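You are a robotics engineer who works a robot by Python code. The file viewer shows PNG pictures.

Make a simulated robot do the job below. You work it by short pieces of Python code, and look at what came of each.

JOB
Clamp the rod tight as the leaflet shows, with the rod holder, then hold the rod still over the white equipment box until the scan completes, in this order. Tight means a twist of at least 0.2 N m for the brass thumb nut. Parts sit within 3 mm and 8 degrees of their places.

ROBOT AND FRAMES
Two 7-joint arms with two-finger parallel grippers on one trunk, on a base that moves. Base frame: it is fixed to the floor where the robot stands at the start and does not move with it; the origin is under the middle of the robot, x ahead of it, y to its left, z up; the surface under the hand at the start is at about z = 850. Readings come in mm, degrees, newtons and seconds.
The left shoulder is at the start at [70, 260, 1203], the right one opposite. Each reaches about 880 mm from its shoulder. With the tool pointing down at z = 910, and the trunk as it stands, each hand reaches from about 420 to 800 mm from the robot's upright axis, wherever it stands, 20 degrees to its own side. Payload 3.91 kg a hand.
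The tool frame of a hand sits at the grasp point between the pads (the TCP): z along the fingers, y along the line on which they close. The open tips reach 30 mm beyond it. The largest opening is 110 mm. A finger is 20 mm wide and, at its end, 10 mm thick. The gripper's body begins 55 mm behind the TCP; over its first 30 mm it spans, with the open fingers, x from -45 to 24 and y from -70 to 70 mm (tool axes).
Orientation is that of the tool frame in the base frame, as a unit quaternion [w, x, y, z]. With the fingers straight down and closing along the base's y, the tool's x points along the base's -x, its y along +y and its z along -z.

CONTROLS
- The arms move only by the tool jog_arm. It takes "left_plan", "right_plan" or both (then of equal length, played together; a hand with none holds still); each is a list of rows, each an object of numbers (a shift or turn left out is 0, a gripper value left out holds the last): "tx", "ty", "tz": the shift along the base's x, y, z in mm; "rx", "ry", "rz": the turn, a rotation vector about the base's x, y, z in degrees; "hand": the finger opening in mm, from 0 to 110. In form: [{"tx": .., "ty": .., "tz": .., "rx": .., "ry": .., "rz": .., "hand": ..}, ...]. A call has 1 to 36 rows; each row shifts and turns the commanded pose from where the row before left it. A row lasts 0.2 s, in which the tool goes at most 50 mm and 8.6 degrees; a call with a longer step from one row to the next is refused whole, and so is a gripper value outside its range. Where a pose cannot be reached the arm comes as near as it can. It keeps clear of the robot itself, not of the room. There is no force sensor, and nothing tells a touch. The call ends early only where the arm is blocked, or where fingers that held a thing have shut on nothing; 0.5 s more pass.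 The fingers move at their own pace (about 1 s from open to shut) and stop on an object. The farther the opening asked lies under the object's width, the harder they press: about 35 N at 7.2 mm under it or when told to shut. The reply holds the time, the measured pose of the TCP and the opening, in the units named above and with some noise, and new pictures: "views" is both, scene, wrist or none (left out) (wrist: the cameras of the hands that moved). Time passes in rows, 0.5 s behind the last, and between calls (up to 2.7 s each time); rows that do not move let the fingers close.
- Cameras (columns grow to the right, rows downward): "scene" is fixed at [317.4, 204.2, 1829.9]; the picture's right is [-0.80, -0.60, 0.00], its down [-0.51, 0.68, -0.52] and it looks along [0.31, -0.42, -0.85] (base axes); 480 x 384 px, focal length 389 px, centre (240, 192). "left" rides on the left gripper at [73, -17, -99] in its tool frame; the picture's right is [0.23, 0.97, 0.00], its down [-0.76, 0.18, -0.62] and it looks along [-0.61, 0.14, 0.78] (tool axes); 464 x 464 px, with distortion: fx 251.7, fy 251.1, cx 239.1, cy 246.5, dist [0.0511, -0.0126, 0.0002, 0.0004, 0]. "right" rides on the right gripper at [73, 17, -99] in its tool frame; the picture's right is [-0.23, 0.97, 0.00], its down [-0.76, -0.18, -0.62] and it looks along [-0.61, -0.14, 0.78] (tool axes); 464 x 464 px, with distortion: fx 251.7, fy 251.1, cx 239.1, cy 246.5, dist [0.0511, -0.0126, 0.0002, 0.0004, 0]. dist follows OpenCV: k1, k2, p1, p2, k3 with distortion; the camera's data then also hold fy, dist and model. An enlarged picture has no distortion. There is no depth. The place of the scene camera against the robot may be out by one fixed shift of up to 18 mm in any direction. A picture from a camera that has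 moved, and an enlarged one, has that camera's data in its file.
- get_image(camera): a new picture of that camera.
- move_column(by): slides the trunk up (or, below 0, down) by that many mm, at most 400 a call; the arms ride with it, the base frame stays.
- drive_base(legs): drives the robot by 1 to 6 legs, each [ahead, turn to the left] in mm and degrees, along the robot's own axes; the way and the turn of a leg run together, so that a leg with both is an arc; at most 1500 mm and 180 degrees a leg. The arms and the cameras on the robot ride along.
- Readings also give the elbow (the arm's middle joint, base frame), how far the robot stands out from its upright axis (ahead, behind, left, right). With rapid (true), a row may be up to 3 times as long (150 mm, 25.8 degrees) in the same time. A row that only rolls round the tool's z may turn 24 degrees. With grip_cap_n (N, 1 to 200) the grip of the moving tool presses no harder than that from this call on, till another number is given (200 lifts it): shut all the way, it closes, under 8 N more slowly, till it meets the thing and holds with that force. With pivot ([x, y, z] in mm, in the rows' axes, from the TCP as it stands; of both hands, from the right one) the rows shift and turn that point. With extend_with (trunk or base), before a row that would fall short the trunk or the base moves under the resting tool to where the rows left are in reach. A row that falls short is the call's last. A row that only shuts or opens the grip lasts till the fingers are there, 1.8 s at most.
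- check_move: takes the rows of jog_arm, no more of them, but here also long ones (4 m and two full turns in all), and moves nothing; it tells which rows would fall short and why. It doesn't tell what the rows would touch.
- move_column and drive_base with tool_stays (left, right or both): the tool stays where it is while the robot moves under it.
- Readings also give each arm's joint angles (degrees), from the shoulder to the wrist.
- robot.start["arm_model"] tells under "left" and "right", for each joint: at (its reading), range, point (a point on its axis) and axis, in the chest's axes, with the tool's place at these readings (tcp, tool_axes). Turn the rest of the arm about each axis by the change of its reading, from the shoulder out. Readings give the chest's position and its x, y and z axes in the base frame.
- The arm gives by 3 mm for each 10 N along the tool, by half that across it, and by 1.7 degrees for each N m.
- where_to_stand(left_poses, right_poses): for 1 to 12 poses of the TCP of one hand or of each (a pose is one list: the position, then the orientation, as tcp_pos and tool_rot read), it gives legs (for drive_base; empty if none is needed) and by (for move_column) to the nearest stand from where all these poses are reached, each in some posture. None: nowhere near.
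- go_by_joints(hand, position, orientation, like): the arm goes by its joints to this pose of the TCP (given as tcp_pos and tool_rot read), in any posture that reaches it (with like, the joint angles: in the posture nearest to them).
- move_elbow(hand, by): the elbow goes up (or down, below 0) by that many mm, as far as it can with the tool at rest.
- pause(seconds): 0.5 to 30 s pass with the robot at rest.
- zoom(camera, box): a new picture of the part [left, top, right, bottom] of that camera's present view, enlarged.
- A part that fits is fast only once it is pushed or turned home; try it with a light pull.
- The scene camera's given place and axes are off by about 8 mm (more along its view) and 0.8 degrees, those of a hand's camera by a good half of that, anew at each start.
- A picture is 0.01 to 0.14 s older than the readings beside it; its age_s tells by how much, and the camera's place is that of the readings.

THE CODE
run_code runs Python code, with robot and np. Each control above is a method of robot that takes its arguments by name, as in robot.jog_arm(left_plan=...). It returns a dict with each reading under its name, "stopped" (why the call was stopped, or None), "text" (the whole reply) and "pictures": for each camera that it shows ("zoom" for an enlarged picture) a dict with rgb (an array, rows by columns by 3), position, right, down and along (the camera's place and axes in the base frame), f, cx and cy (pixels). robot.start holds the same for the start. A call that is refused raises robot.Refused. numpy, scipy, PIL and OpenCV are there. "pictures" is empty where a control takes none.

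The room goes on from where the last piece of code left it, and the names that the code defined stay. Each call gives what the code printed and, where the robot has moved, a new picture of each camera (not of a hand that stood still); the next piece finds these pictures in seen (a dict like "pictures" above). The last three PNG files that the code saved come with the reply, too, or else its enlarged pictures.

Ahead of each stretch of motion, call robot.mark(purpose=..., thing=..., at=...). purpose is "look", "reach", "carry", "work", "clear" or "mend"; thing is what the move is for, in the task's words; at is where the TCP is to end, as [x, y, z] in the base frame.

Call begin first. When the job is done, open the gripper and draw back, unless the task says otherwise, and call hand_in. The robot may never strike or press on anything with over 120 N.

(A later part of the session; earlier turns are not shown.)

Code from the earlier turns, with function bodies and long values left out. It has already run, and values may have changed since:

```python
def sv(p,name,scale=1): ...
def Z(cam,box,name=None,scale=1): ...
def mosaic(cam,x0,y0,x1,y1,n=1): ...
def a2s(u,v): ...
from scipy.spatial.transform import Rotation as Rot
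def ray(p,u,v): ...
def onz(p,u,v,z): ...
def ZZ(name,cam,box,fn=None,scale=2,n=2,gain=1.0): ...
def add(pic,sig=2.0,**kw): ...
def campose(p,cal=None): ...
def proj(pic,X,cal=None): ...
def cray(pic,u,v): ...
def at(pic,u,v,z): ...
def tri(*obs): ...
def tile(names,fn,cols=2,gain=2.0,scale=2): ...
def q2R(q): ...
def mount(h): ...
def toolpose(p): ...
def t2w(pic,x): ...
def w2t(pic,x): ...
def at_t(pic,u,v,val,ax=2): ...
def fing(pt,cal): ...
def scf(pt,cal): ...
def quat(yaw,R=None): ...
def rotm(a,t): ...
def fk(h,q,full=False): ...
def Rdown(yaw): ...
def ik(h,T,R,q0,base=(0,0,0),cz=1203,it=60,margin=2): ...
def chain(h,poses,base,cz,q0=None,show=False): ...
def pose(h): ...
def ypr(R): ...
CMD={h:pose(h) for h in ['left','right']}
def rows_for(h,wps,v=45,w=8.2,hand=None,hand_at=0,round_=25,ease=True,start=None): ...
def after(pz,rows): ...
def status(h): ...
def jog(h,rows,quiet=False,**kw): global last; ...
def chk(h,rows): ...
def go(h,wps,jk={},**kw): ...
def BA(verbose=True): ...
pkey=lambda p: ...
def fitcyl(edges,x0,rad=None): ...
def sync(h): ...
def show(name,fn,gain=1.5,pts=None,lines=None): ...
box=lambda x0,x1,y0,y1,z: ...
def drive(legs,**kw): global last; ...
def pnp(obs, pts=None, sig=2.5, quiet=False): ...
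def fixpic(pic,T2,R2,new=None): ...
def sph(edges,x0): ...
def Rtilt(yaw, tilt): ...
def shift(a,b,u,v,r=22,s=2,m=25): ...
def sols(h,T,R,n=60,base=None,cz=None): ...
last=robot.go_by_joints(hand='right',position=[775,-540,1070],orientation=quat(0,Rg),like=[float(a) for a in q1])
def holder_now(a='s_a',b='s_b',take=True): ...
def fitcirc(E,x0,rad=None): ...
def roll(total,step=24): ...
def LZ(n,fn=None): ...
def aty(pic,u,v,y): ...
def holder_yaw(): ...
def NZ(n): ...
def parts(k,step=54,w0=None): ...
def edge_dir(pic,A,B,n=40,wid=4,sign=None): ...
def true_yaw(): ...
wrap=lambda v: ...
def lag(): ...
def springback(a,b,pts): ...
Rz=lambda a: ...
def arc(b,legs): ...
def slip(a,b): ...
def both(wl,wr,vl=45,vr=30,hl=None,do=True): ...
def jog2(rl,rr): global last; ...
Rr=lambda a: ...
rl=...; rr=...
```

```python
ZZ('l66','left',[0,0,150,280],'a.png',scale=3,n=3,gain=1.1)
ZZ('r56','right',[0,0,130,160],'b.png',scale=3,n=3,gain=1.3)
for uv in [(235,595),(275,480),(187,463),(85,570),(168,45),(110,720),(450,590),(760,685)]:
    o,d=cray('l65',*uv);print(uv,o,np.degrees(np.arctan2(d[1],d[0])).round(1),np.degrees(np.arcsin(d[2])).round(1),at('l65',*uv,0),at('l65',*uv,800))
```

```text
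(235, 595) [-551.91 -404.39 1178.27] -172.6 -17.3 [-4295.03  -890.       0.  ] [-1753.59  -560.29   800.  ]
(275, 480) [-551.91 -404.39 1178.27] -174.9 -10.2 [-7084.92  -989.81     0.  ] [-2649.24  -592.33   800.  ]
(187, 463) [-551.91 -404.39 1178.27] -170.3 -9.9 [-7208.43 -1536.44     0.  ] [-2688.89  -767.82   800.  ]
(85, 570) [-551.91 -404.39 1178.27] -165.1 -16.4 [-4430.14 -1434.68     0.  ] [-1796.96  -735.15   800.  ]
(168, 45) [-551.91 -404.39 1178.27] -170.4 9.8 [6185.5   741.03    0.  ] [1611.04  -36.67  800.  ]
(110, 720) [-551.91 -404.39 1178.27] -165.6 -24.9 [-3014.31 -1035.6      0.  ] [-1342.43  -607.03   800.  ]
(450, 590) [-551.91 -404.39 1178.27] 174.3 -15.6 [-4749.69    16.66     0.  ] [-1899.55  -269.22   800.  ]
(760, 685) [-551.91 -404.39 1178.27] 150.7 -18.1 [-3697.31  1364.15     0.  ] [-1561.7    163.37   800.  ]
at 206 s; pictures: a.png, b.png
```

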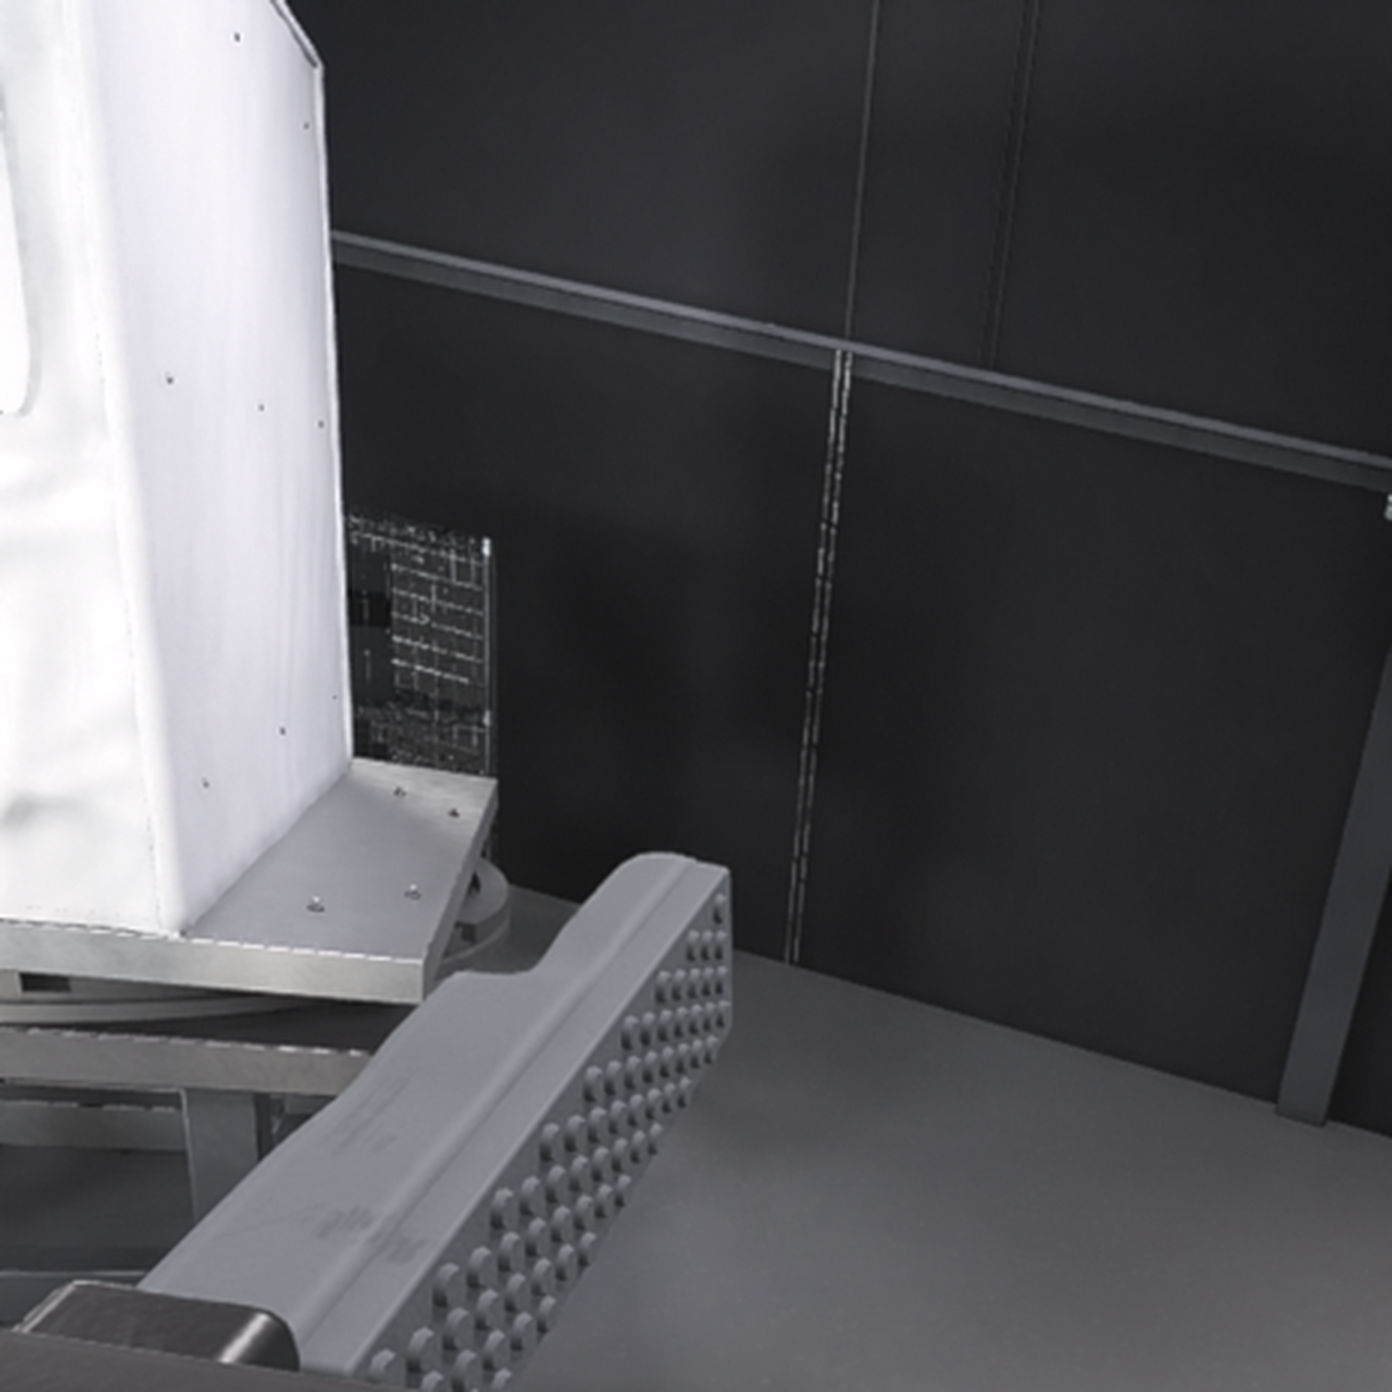

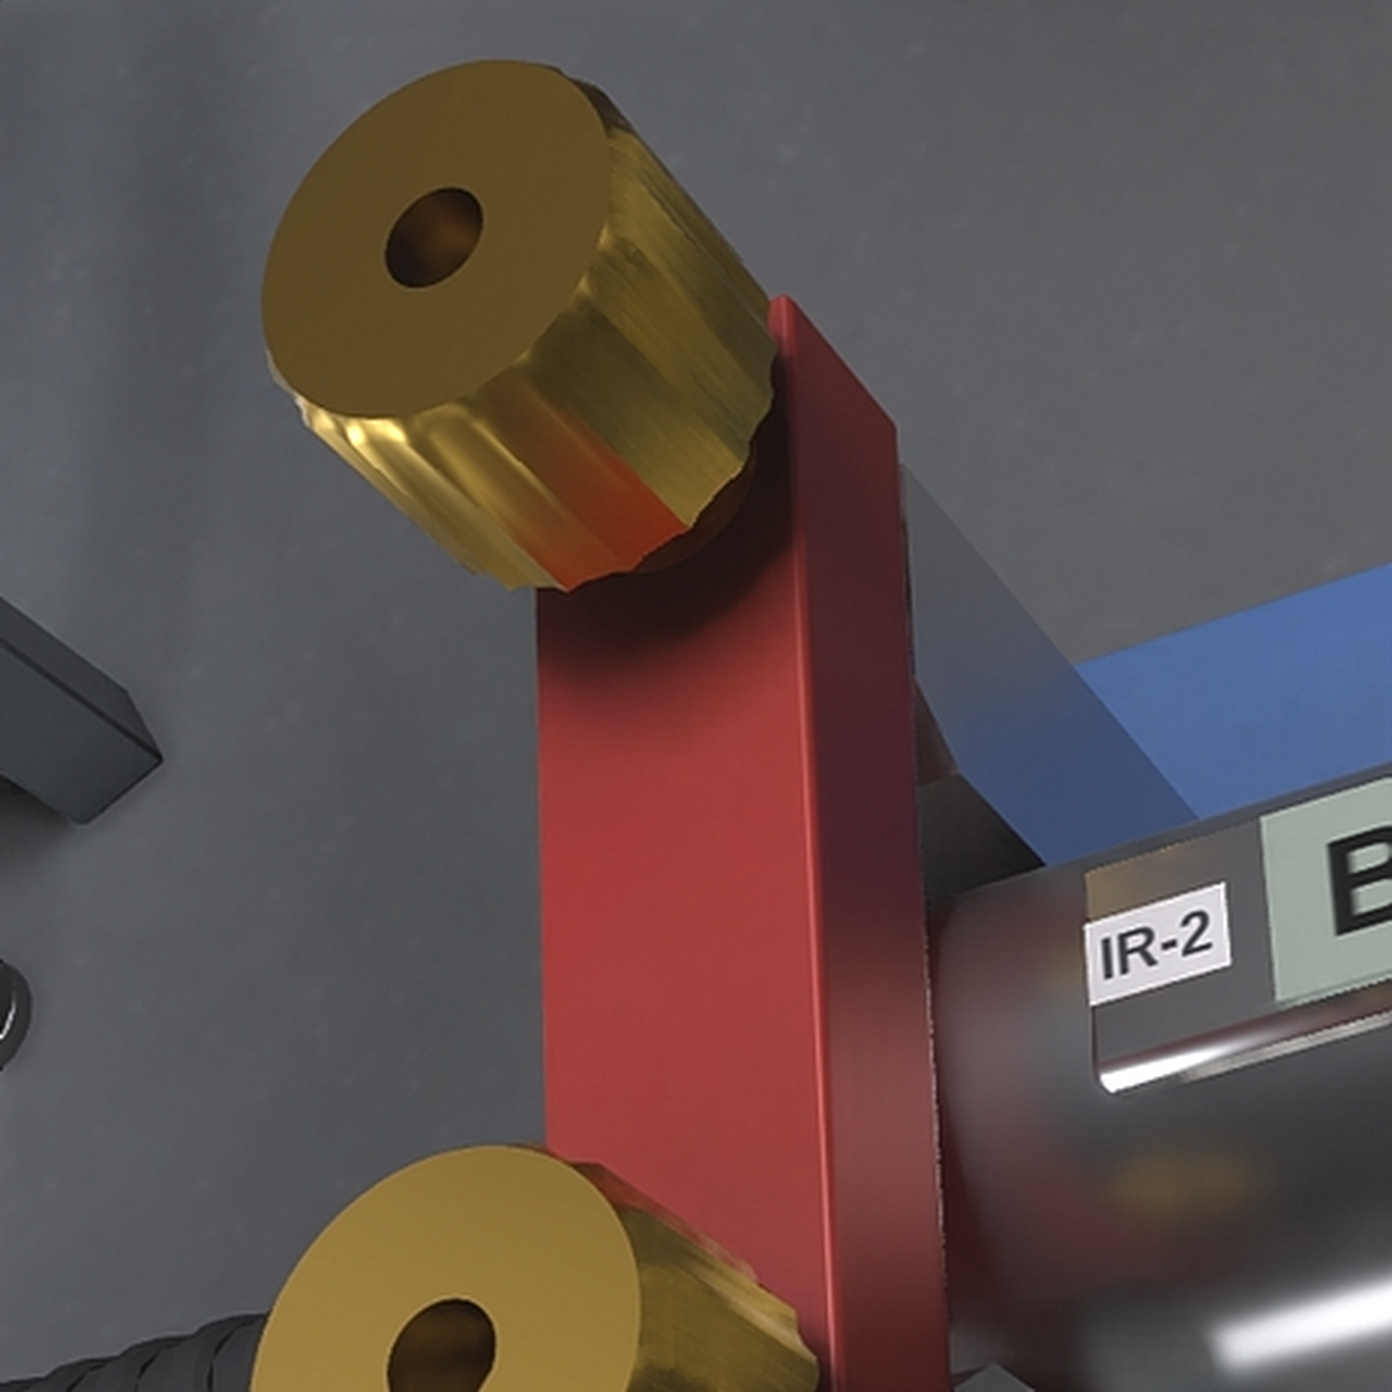

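```python
print(at('r56',162,760,0),at('r56',80,825,0),at('r56',30,1010,0))
robot.mark(purpose='carry',thing='rod holder with the rod, toward the white equipment box',at=[-560,-515,1030])
drive([[0,55]])
ZZ('r57','right',[60,0,400,340],scale=3,n=2);slip('r51','r57')
ZZ('l67','left',[0,0,464,300],'a.png',scale=3,n=2,gain=1.2)
```

```text
[-2449.27  -681.09     0.  ] [-2449.43  -757.88     0.  ] [-2338.94  -852.02     0.  ]
stopped None [-23.3, -282.1, -144.3] 209.1 scene at [ 317.4  204.2 1829.9]
{'btn': (np.float64(-0.75), np.float64(1.5)), 'IR': (np.float64(1.5), np.float64(3.0)), 'pin': (np.float64(-0.75), np.float64(-1.5)), 'blk': (np.float64(-1.5), np.float64(-0.75)), 'pl': (np.float64(3.0), np.float64(0.0)), 'red': (np.float64(1.5), np.float64(1.5))}
at 209 s; pictures: scene, right, left, a.png
```

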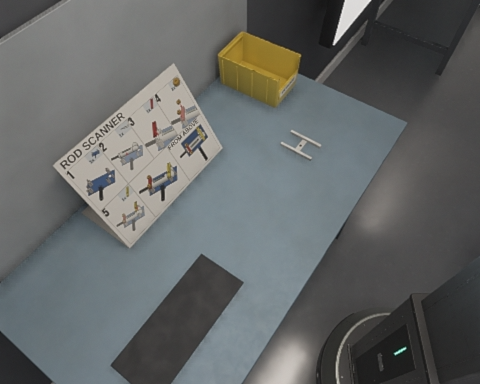

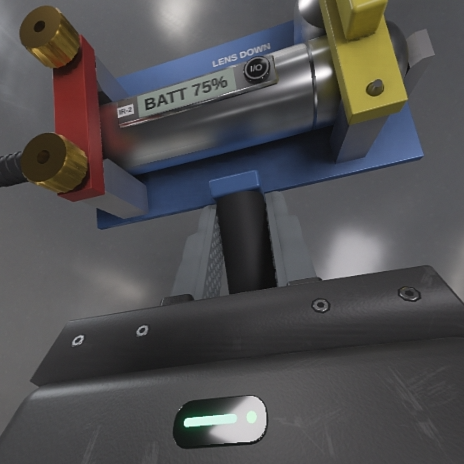

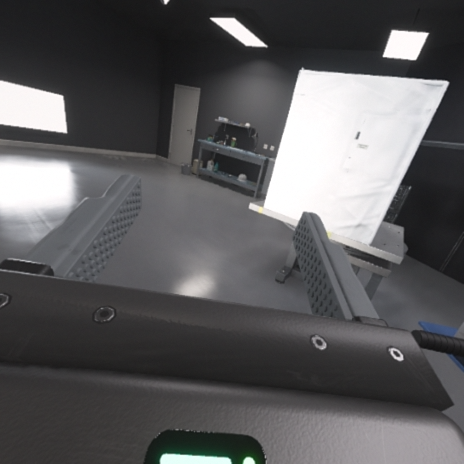

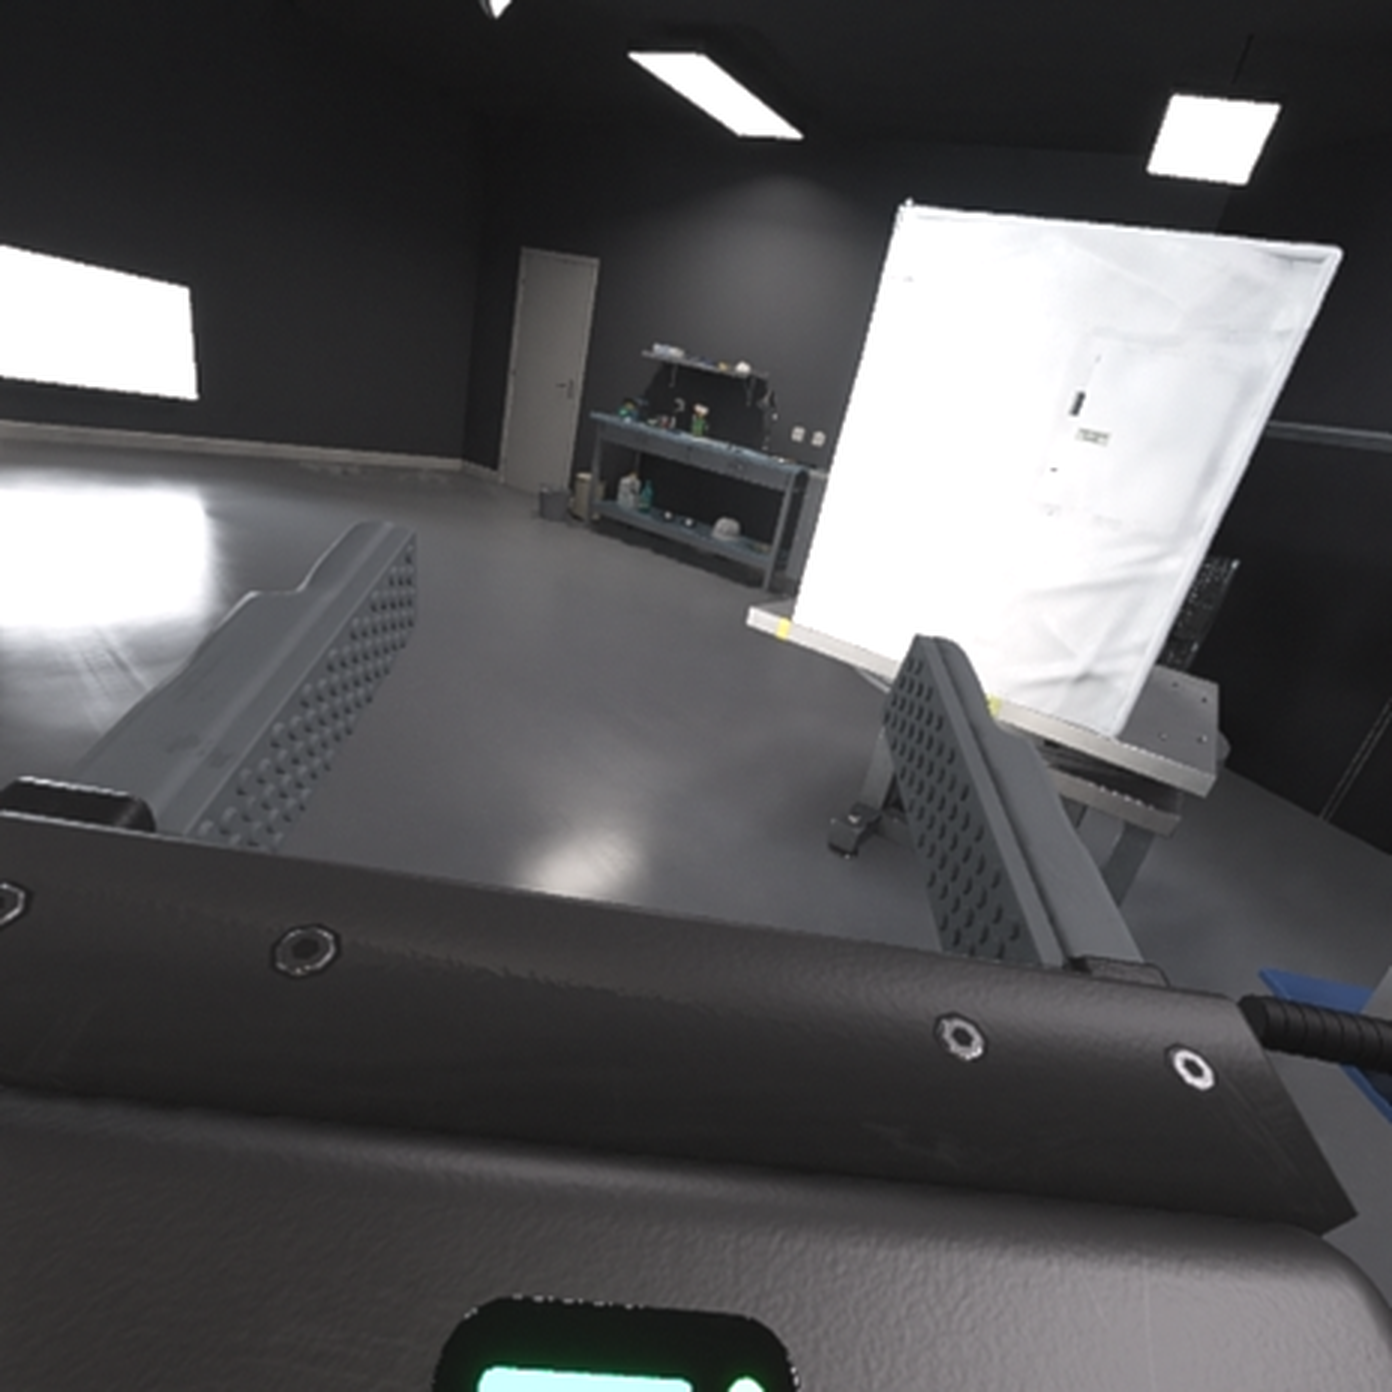

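```python
ZZ('l68','left',[240,55,464,290],'a.png',scale=3,n=3,gain=0.95)
ZZ('l69','left',[320,100,400,180],'b.png',scale=2,n=3,gain=0.9)
ZZ('l70','left',[190,110,280,200],'c.png',scale=2,n=3,gain=1.5)
print(tri(('l65',235,588),('l67',1213,778)),tri(('l65',85,570),('l67',1115,737)),tri(('l65',275,478),('l67',1218,685)))
```

```text
(array([-2340.25,  -636.57,   632.37]), [2.33, 2.33]) (array([-2277.71,  -863.37,   657.23]), [3.23, 3.23]) (array([-3536.58,  -672.43,   650.5 ]), [4.17, 4.17])
at 209 s; pictures: a.png, b.png, c.png
```

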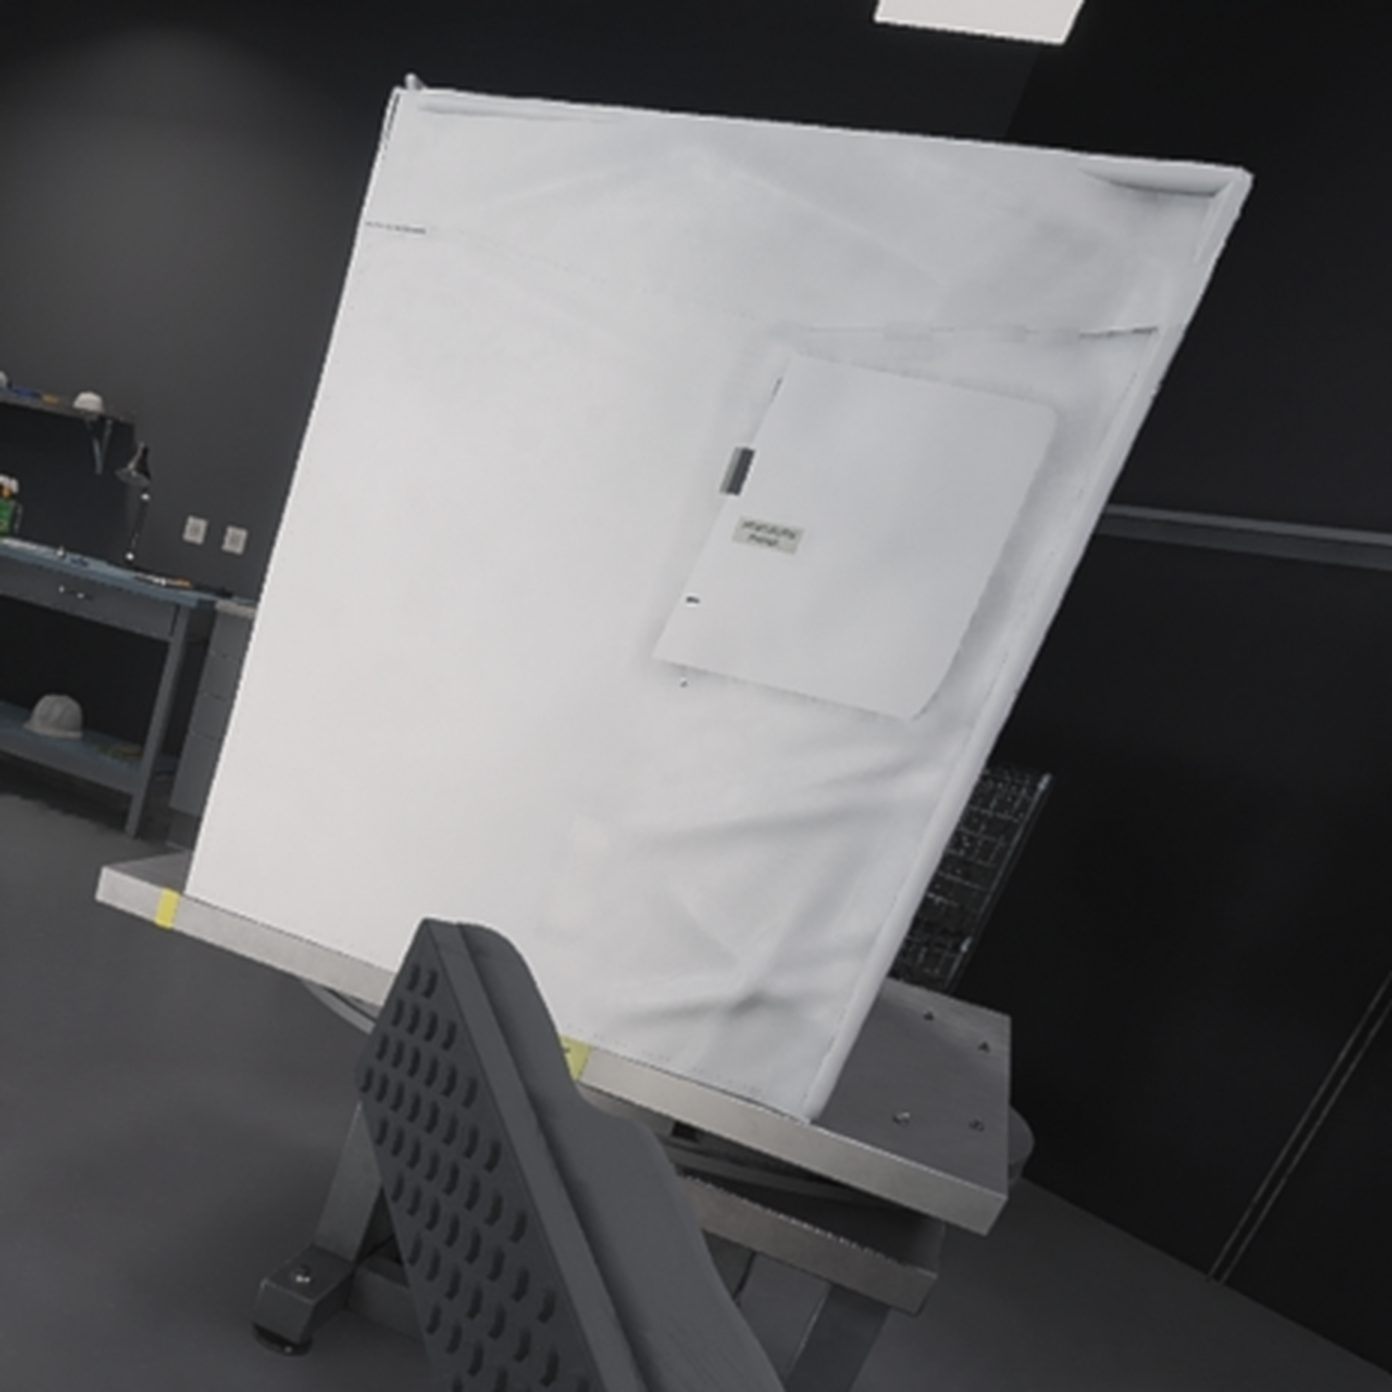

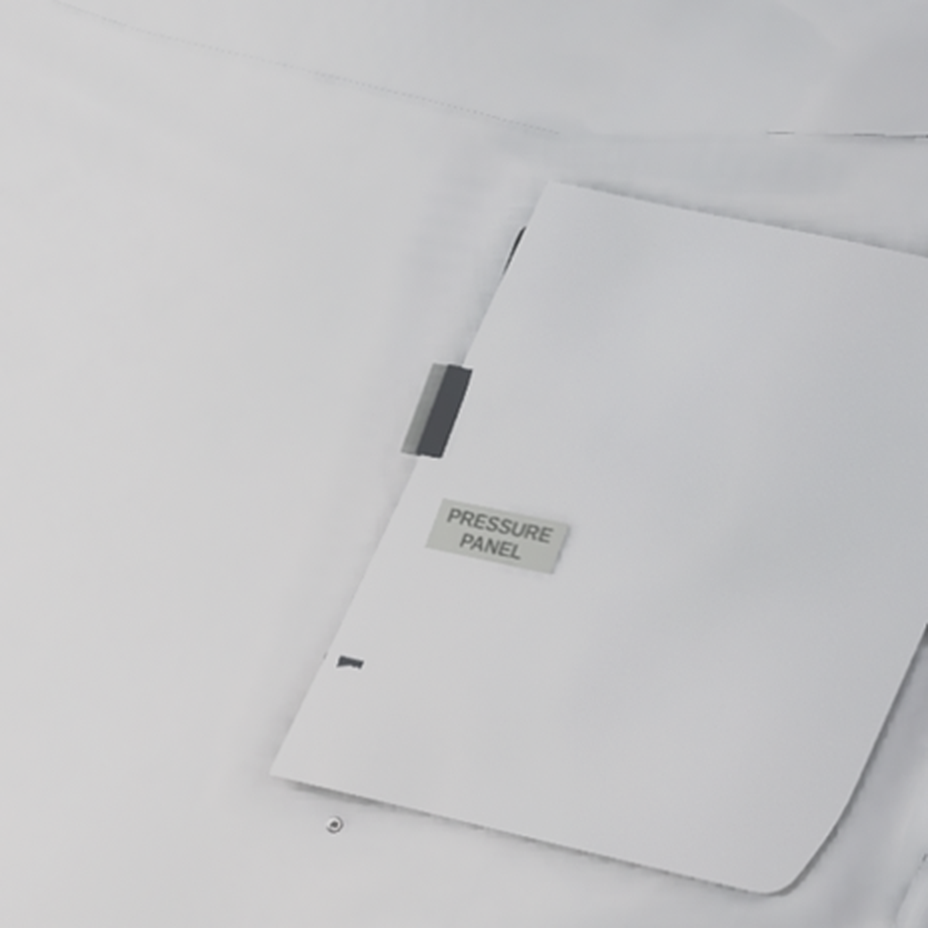

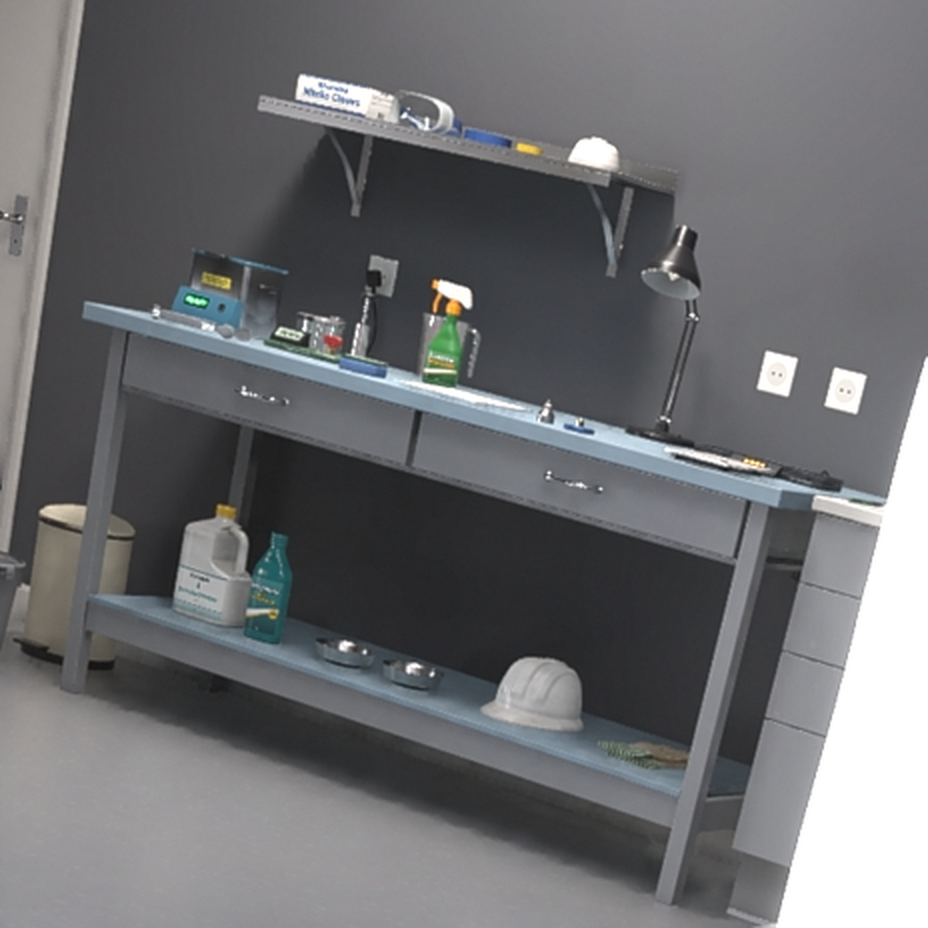

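```python
print('plat near corner top',tri(('l66',422,963),('l68',1005,1197)))
print('box corner bottom',tri(('l66',180,935),('l68',812,1120)))
print('plat far corner',tri(('l66',497,778),('l68',1010,1016)))
print('bolt',tri(('l66',316,905),('l68',902,1118)),tri(('l66',412,892),('l68',977,1125)),tri(('l66',400,792),('l68',930,1016)),tri(('l66',453,813),('l68',984,1046)))
print('flap',tri(('l66',20,412),('l68',918,716)))
def atx(pic,u,v,x):
    o,d=cray(pic,u,v);return o+d*(x-o[0])/d[0]
for z in [640,655]:
    print(z,[at('l68',*uv,z).round() for uv in [(1005,1197),(812,1120),(187,892),(103,866),(1010,1016)]], at('l66',352,758,z).round())
for uv in [(1248,172),(397,90),(410,76),(590,840),(655,655),(1052,405)]:
    print(uv,atx('l68',*uv,-2300))
print(at('l68',280,1350,0))
o,d=cray('l66',320,65);print(o+d*(-3500-o[0])/d[0])
ZZ('l71','left',[270,50,350,130],'a.png',scale=2,n=3,gain=0.9)
ZZ('l72','left',[285,170,365,250],'b.png',scale=2,n=3,gain=0.9)
ZZ('l73','left',[240,150,320,230],'c.png',scale=2,n=3,gain=1.0)
```

```text
plat near corner top (array([-2283.02,  -638.23,   650.88]), [1.34, 1.34])
box corner bottom (array([-2260.45,  -861.31,   661.63]), [1.88, 1.88])
plat far corner (array([-3564.54,  -674.86,   652.23]), [0.0, 0.0])
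bolt (array([-2448.77,  -771.67,   659.75]), [0.68, 0.68]) (array([-2569.73,  -685.95,   658.63]), [0.39, 0.39]) (array([-3255.05,  -795.37,   657.51]), [1.13, 1.13]) (array([-3145.67,  -703.3 ,   657.18]), [1.5, 1.5])
flap (array([-2245.1 ,  -936.22,  1141.91]), [1.36, 1.36])
640 [array([-2331.,  -635.,   640.]), array([-2354.,  -865.,   640.]), array([-2323., -1800.,   640.]), array([-2291., -1938.,   640.]), array([-3642.,  -672.,   640.])] [-3603.  -923.   640.]
655 [array([-2272.,  -639.,   655.]), array([-2294.,  -863.,   655.]), array([-2264., -1772.,   655.]), array([-2233., -1906.,   655.]), array([-3547.,  -675.,   655.])] [-3518.  -908.   655.]
(1248, 172) [-2300.    -864.65  1702.03]
(397, 90) [-2300.   -1793.45  1706.43]
(410, 76) [-2300.   -1780.93  1722.47]
(590, 840) [-2300.   -1243.15   899.22]
(655, 655) [-2300.   -1246.88  1136.83]
(1052, 405) [-2300.    -943.13  1475.3 ]
[-2307.34 -1425.33     0.  ]
[-3500.    -905.97  1697.2 ]
at 209 s; pictures: a.png, b.png, c.png
```

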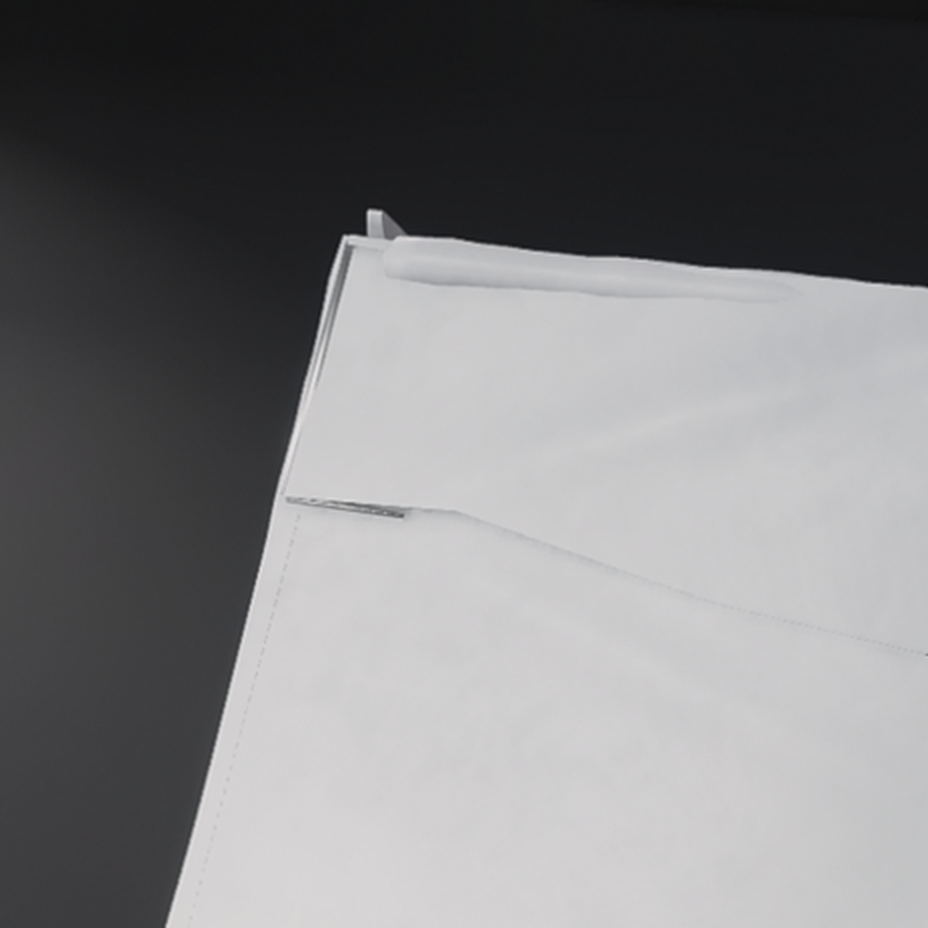

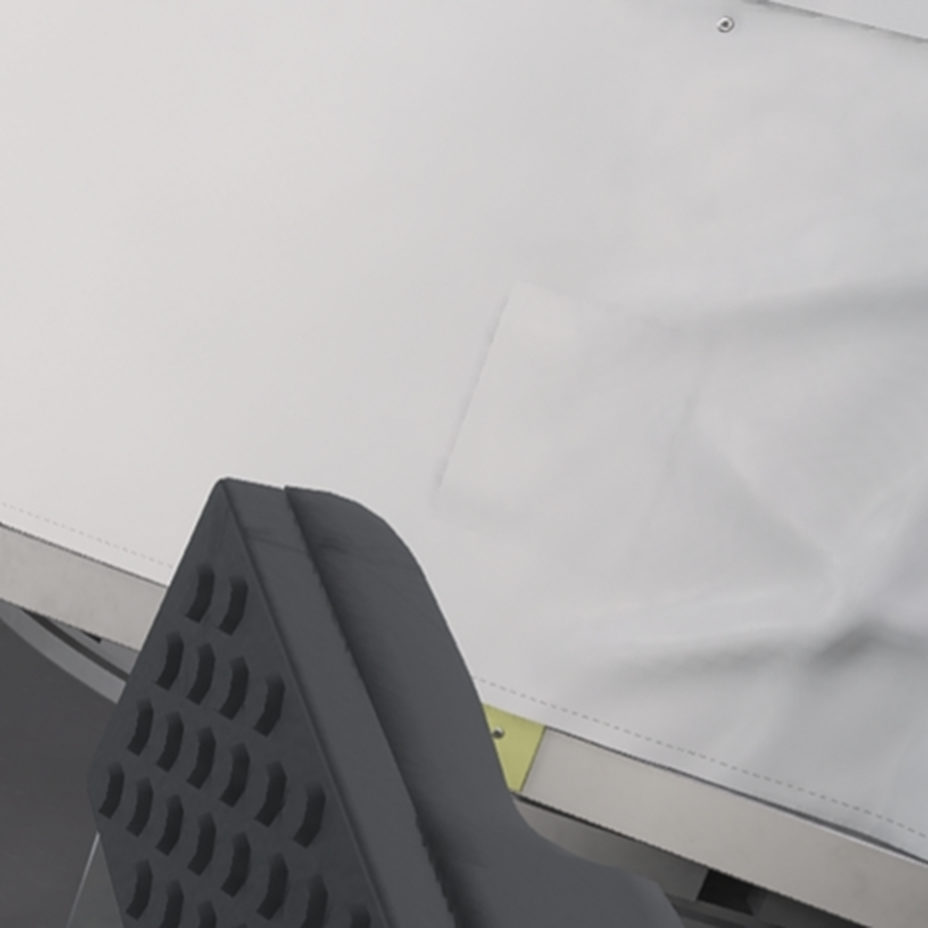

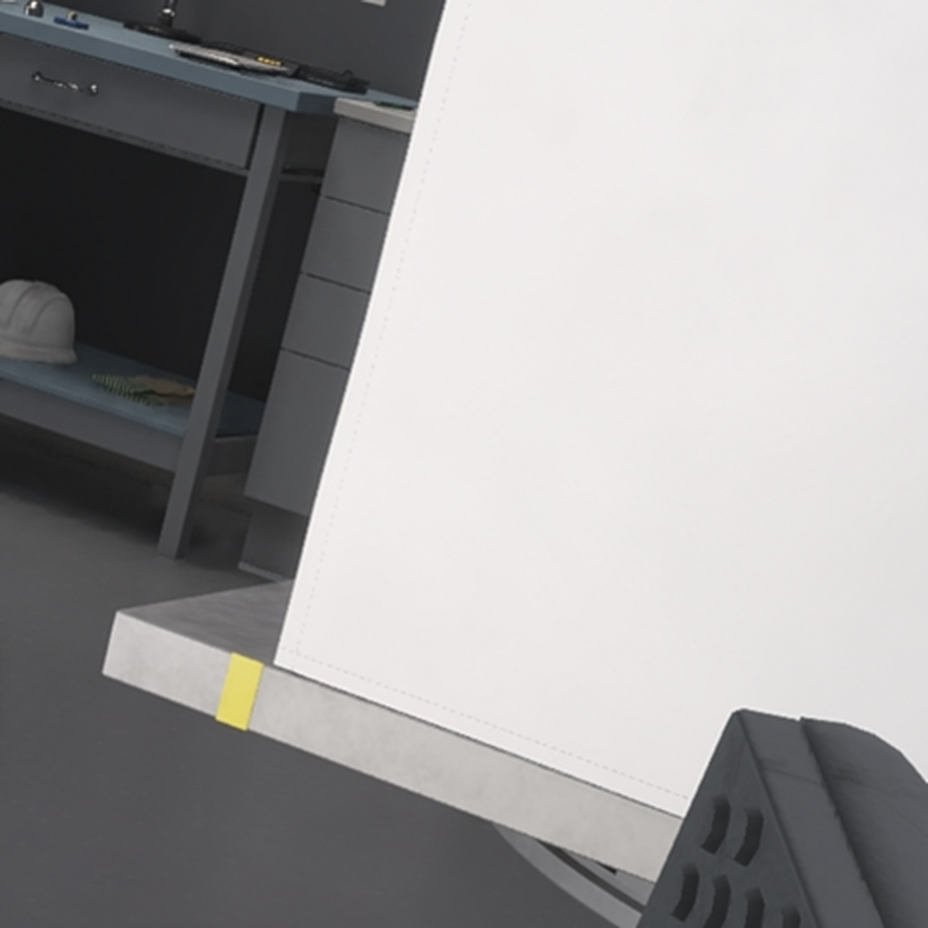

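```python
BASE=tuple(last['robot x, y, heading']);print(BASE)
def rel(T,b=None):
    b=b or BASE; return Rot.from_euler('z',b[2],degrees=True).apply(np.array(T,float))+[b[0],b[1],0]
def unrel(T,b=None):
    b=b or BASE; return Rot.from_euler('z',-b[2],degrees=True).apply(np.array(T,float)-[b[0],b[1],0])
print(unrel(CMD['right'][0]),unrel(CMD['left'][0]),last['right_joint angles'],last['left_joint angles'])
for T,y in [([560,-200,1810],180),([560,-120,1810],180),([600,-200,1810],185),([560,-150,1850],190)]:
    print(T,y)
    S=sols('right',T,Rtilt(y,49),n=30,base=(0,0,0.001),cz=1430)
    for s in S[::2]: print('  ',np.round(s).astype(int),np.round(fk('right',s,True)[2][3]+[0,0,1430]),np.round(fk('right',s,True)[2][4]+[0,0,1430]))
from scipy.optimize import least_squares
f=lambda p:np.array(arc(BASE,[[400,p[0]],[p[1],0],[800,p[2]]]))-[-1280,-1520,-178]
s=least_squares(f,[20,900,-55]);print(s.x,s.fun)
```

```text
(-23.3, -282.1, -144.3)
[ 572.56 -107.64 1029.01] [ 565.92  296.77 1131.61] [104.9, 3.6, -124.0, 114.9, -76.3, -43.9, 29.7] [32.5, 45.8, -70.9, 125.2, 72.0, -28.4, -167.8]
[560, -200, 1810] 180
   [ 161    0 -134   38  -81   48  -57] [ 213. -237. 1781.] [ 357. -152. 1945.]
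   [ 161    0 -134   38  -81   48  -57] [ 213. -237. 1781.] [ 357. -152. 1945.]
   [ 161    0 -134   38  -81   48  -57] [ 213. -237. 1781.] [ 357. -152. 1945.]
   [ 161    0 -134   38  -81   48  -57] [ 213. -237. 1781.] [ 357. -152. 1945.]
   [162 -10 139  38  81  48  68] [ 210. -212. 1779.] [ 363. -253. 1952.]
   [ 163    1 -138   44  -74   50  -50] [ 201. -244. 1786.] [ 354. -154. 1938.]
[560, -120, 1810] 180
   [ 161  -11 -144   35  -73   59  -46] [ 212. -173. 1771.] [ 356.  -72. 1925.]
   [ 161  -11 -144   35  -73   59  -46] [ 212. -173. 1771.] [ 356.  -72. 1925.]
[600, -200, 1810] 185
   [ 137    1   25    8  -75 -111 -111] [ 308. -276. 1725.] [ 468. -279. 1897.]
[560, -150, 1850] 190
   [ 142   -4   27    8  -63 -112 -121] [ 283. -250. 1744.] [ 427. -236. 1928.]
   [ 142   -4   27    8  -63 -112 -121] [ 283. -251. 1744.] [ 427. -236. 1928.]
[ 23.62 644.01 -57.32] [0. 0. 0.]
at 209 s; pictures: none, as the robot has not moved
```

```python
f=lambda p:np.array(arc(BASE,[[400,p[0]],[p[1],0],[800,p[2]]]))-[-1250,-1580,-178]
p=least_squares(f,[20,900,-55]).x;print(p)
robot.mark(purpose='carry',thing='rod holder with the rod, to the white equipment box',at=[float(v) for v in rel([573,-108,1030],(-1250,-1580,-178)).round()])
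drive([[400,float(p[0])],[float(p[1]),0],[800,float(p[2])]])
BASE=tuple(last['robot x, y, heading'])
ZZ('r58','right',[60,0,400,340],scale=3,n=2);slip('r51','r58')
ZZ('l74','left',[0,0,464,300],'a.png',scale=3,n=2,gain=1.1)
```

```text
[ 26.23 674.4  -59.93]
stopped None [-1234.7, -1595.3, -176.7] 219.3 scene at [ 317.4  204.2 1829.9]
{'btn': (np.float64(-0.75), np.float64(2.25)), 'IR': (np.float64(-39.0), np.float64(42.75)), 'pin': (np.float64(-1.5), np.float64(-0.75)), 'blk': (np.float64(0.0), np.float64(6.75)), 'pl': (np.float64(60.0), np.float64(-47.25)), 'red': (np.float64(0.0), np.float64(3.0))}
at 219 s; pictures: scene, right, left, a.png
```

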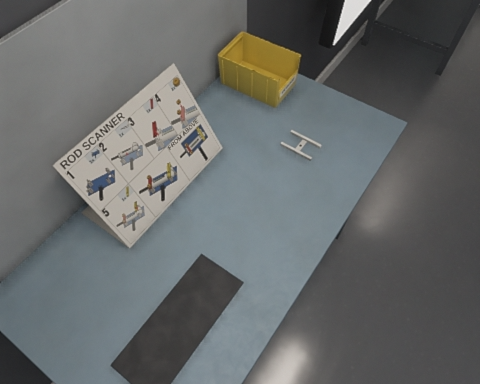

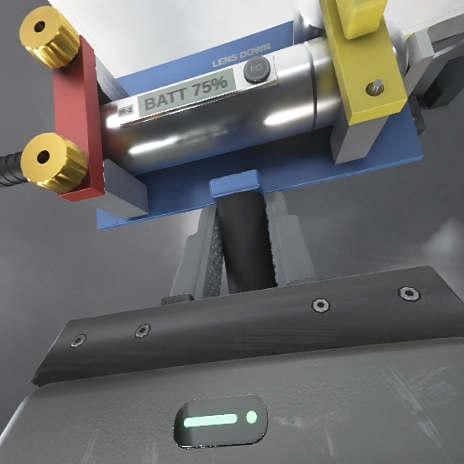

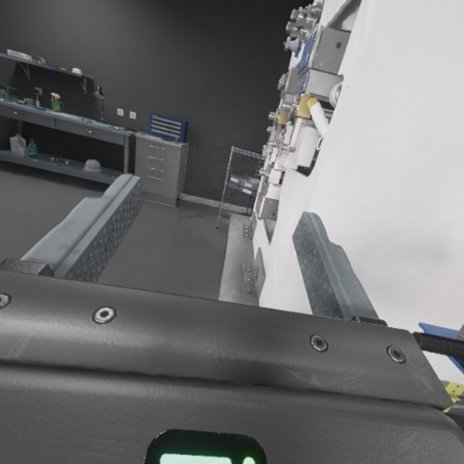

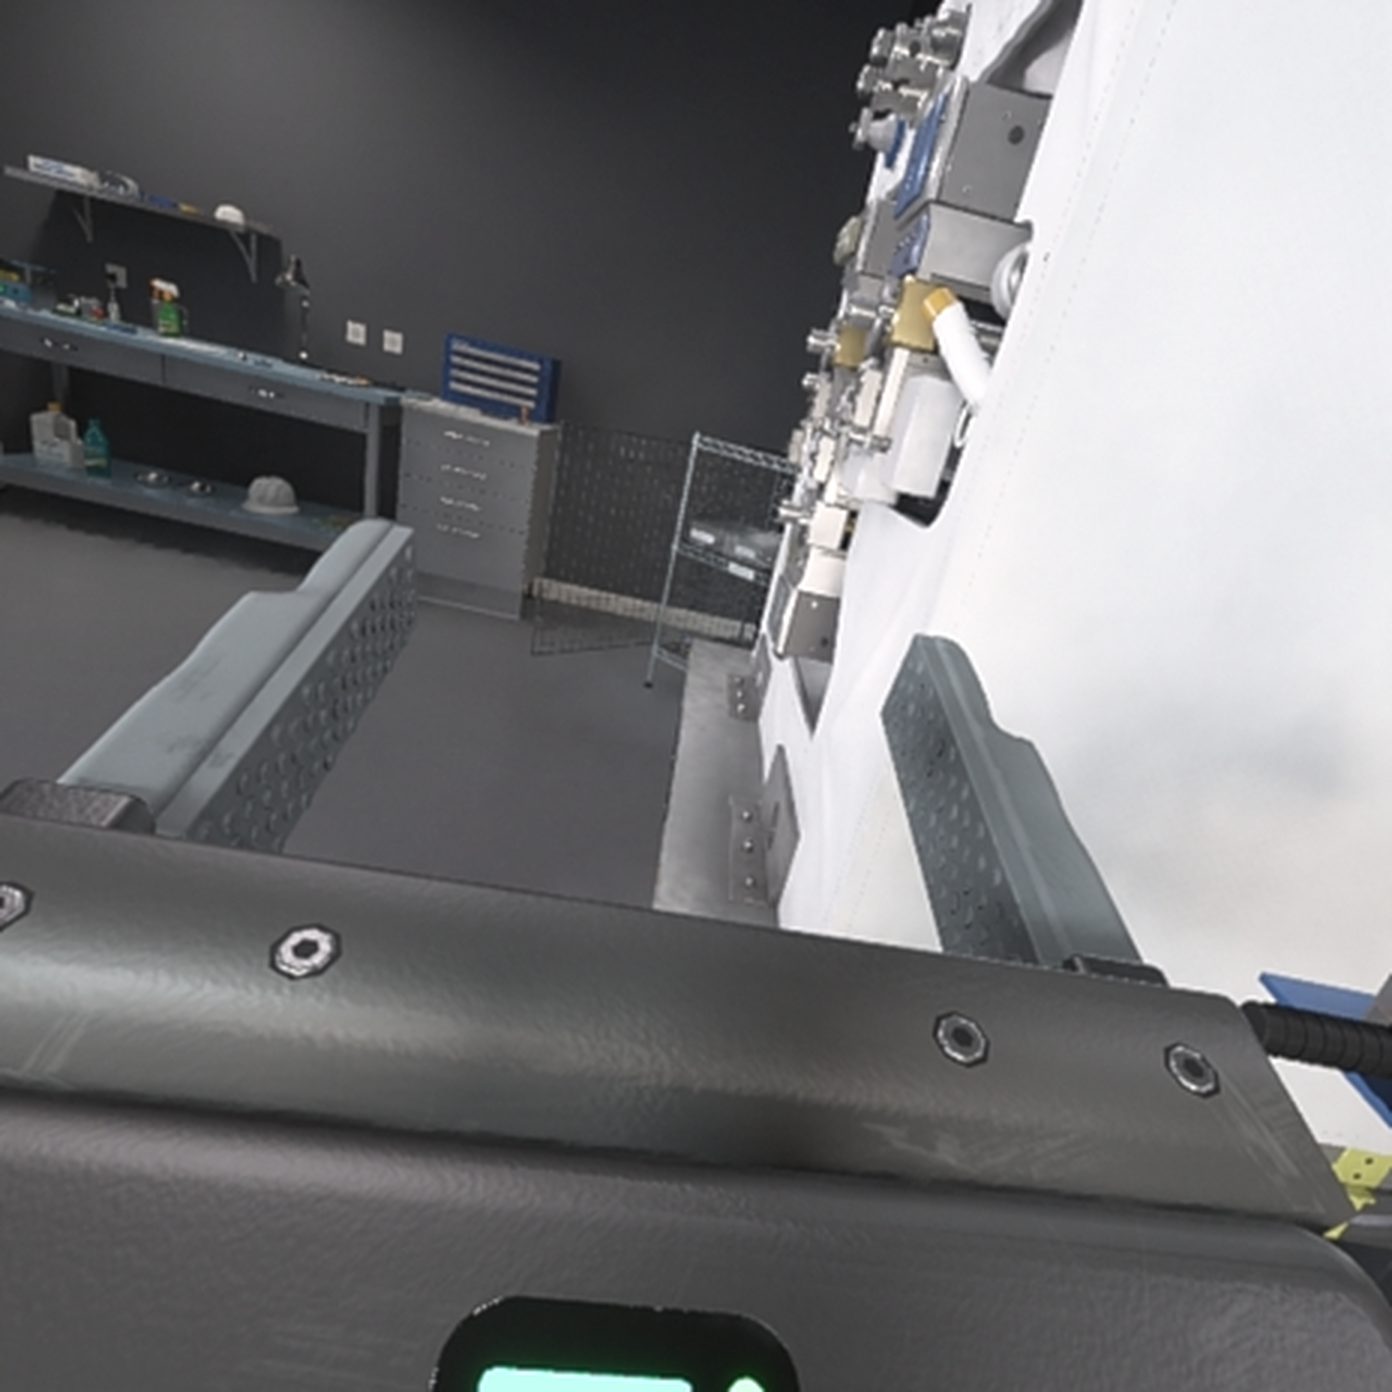

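```python
ZZ('l75','left',[240,0,380,140],'a.png',scale=3,n=3,gain=1.0)
ZZ('l76','left',[220,100,360,240],'b.png',scale=3,n=3,gain=1.0)
ZZ('l77','left',[130,100,280,250],'c.png',scale=3,n=3,gain=1.3)
```

```text
at 219 s; pictures: a.png, b.png, c.png
```

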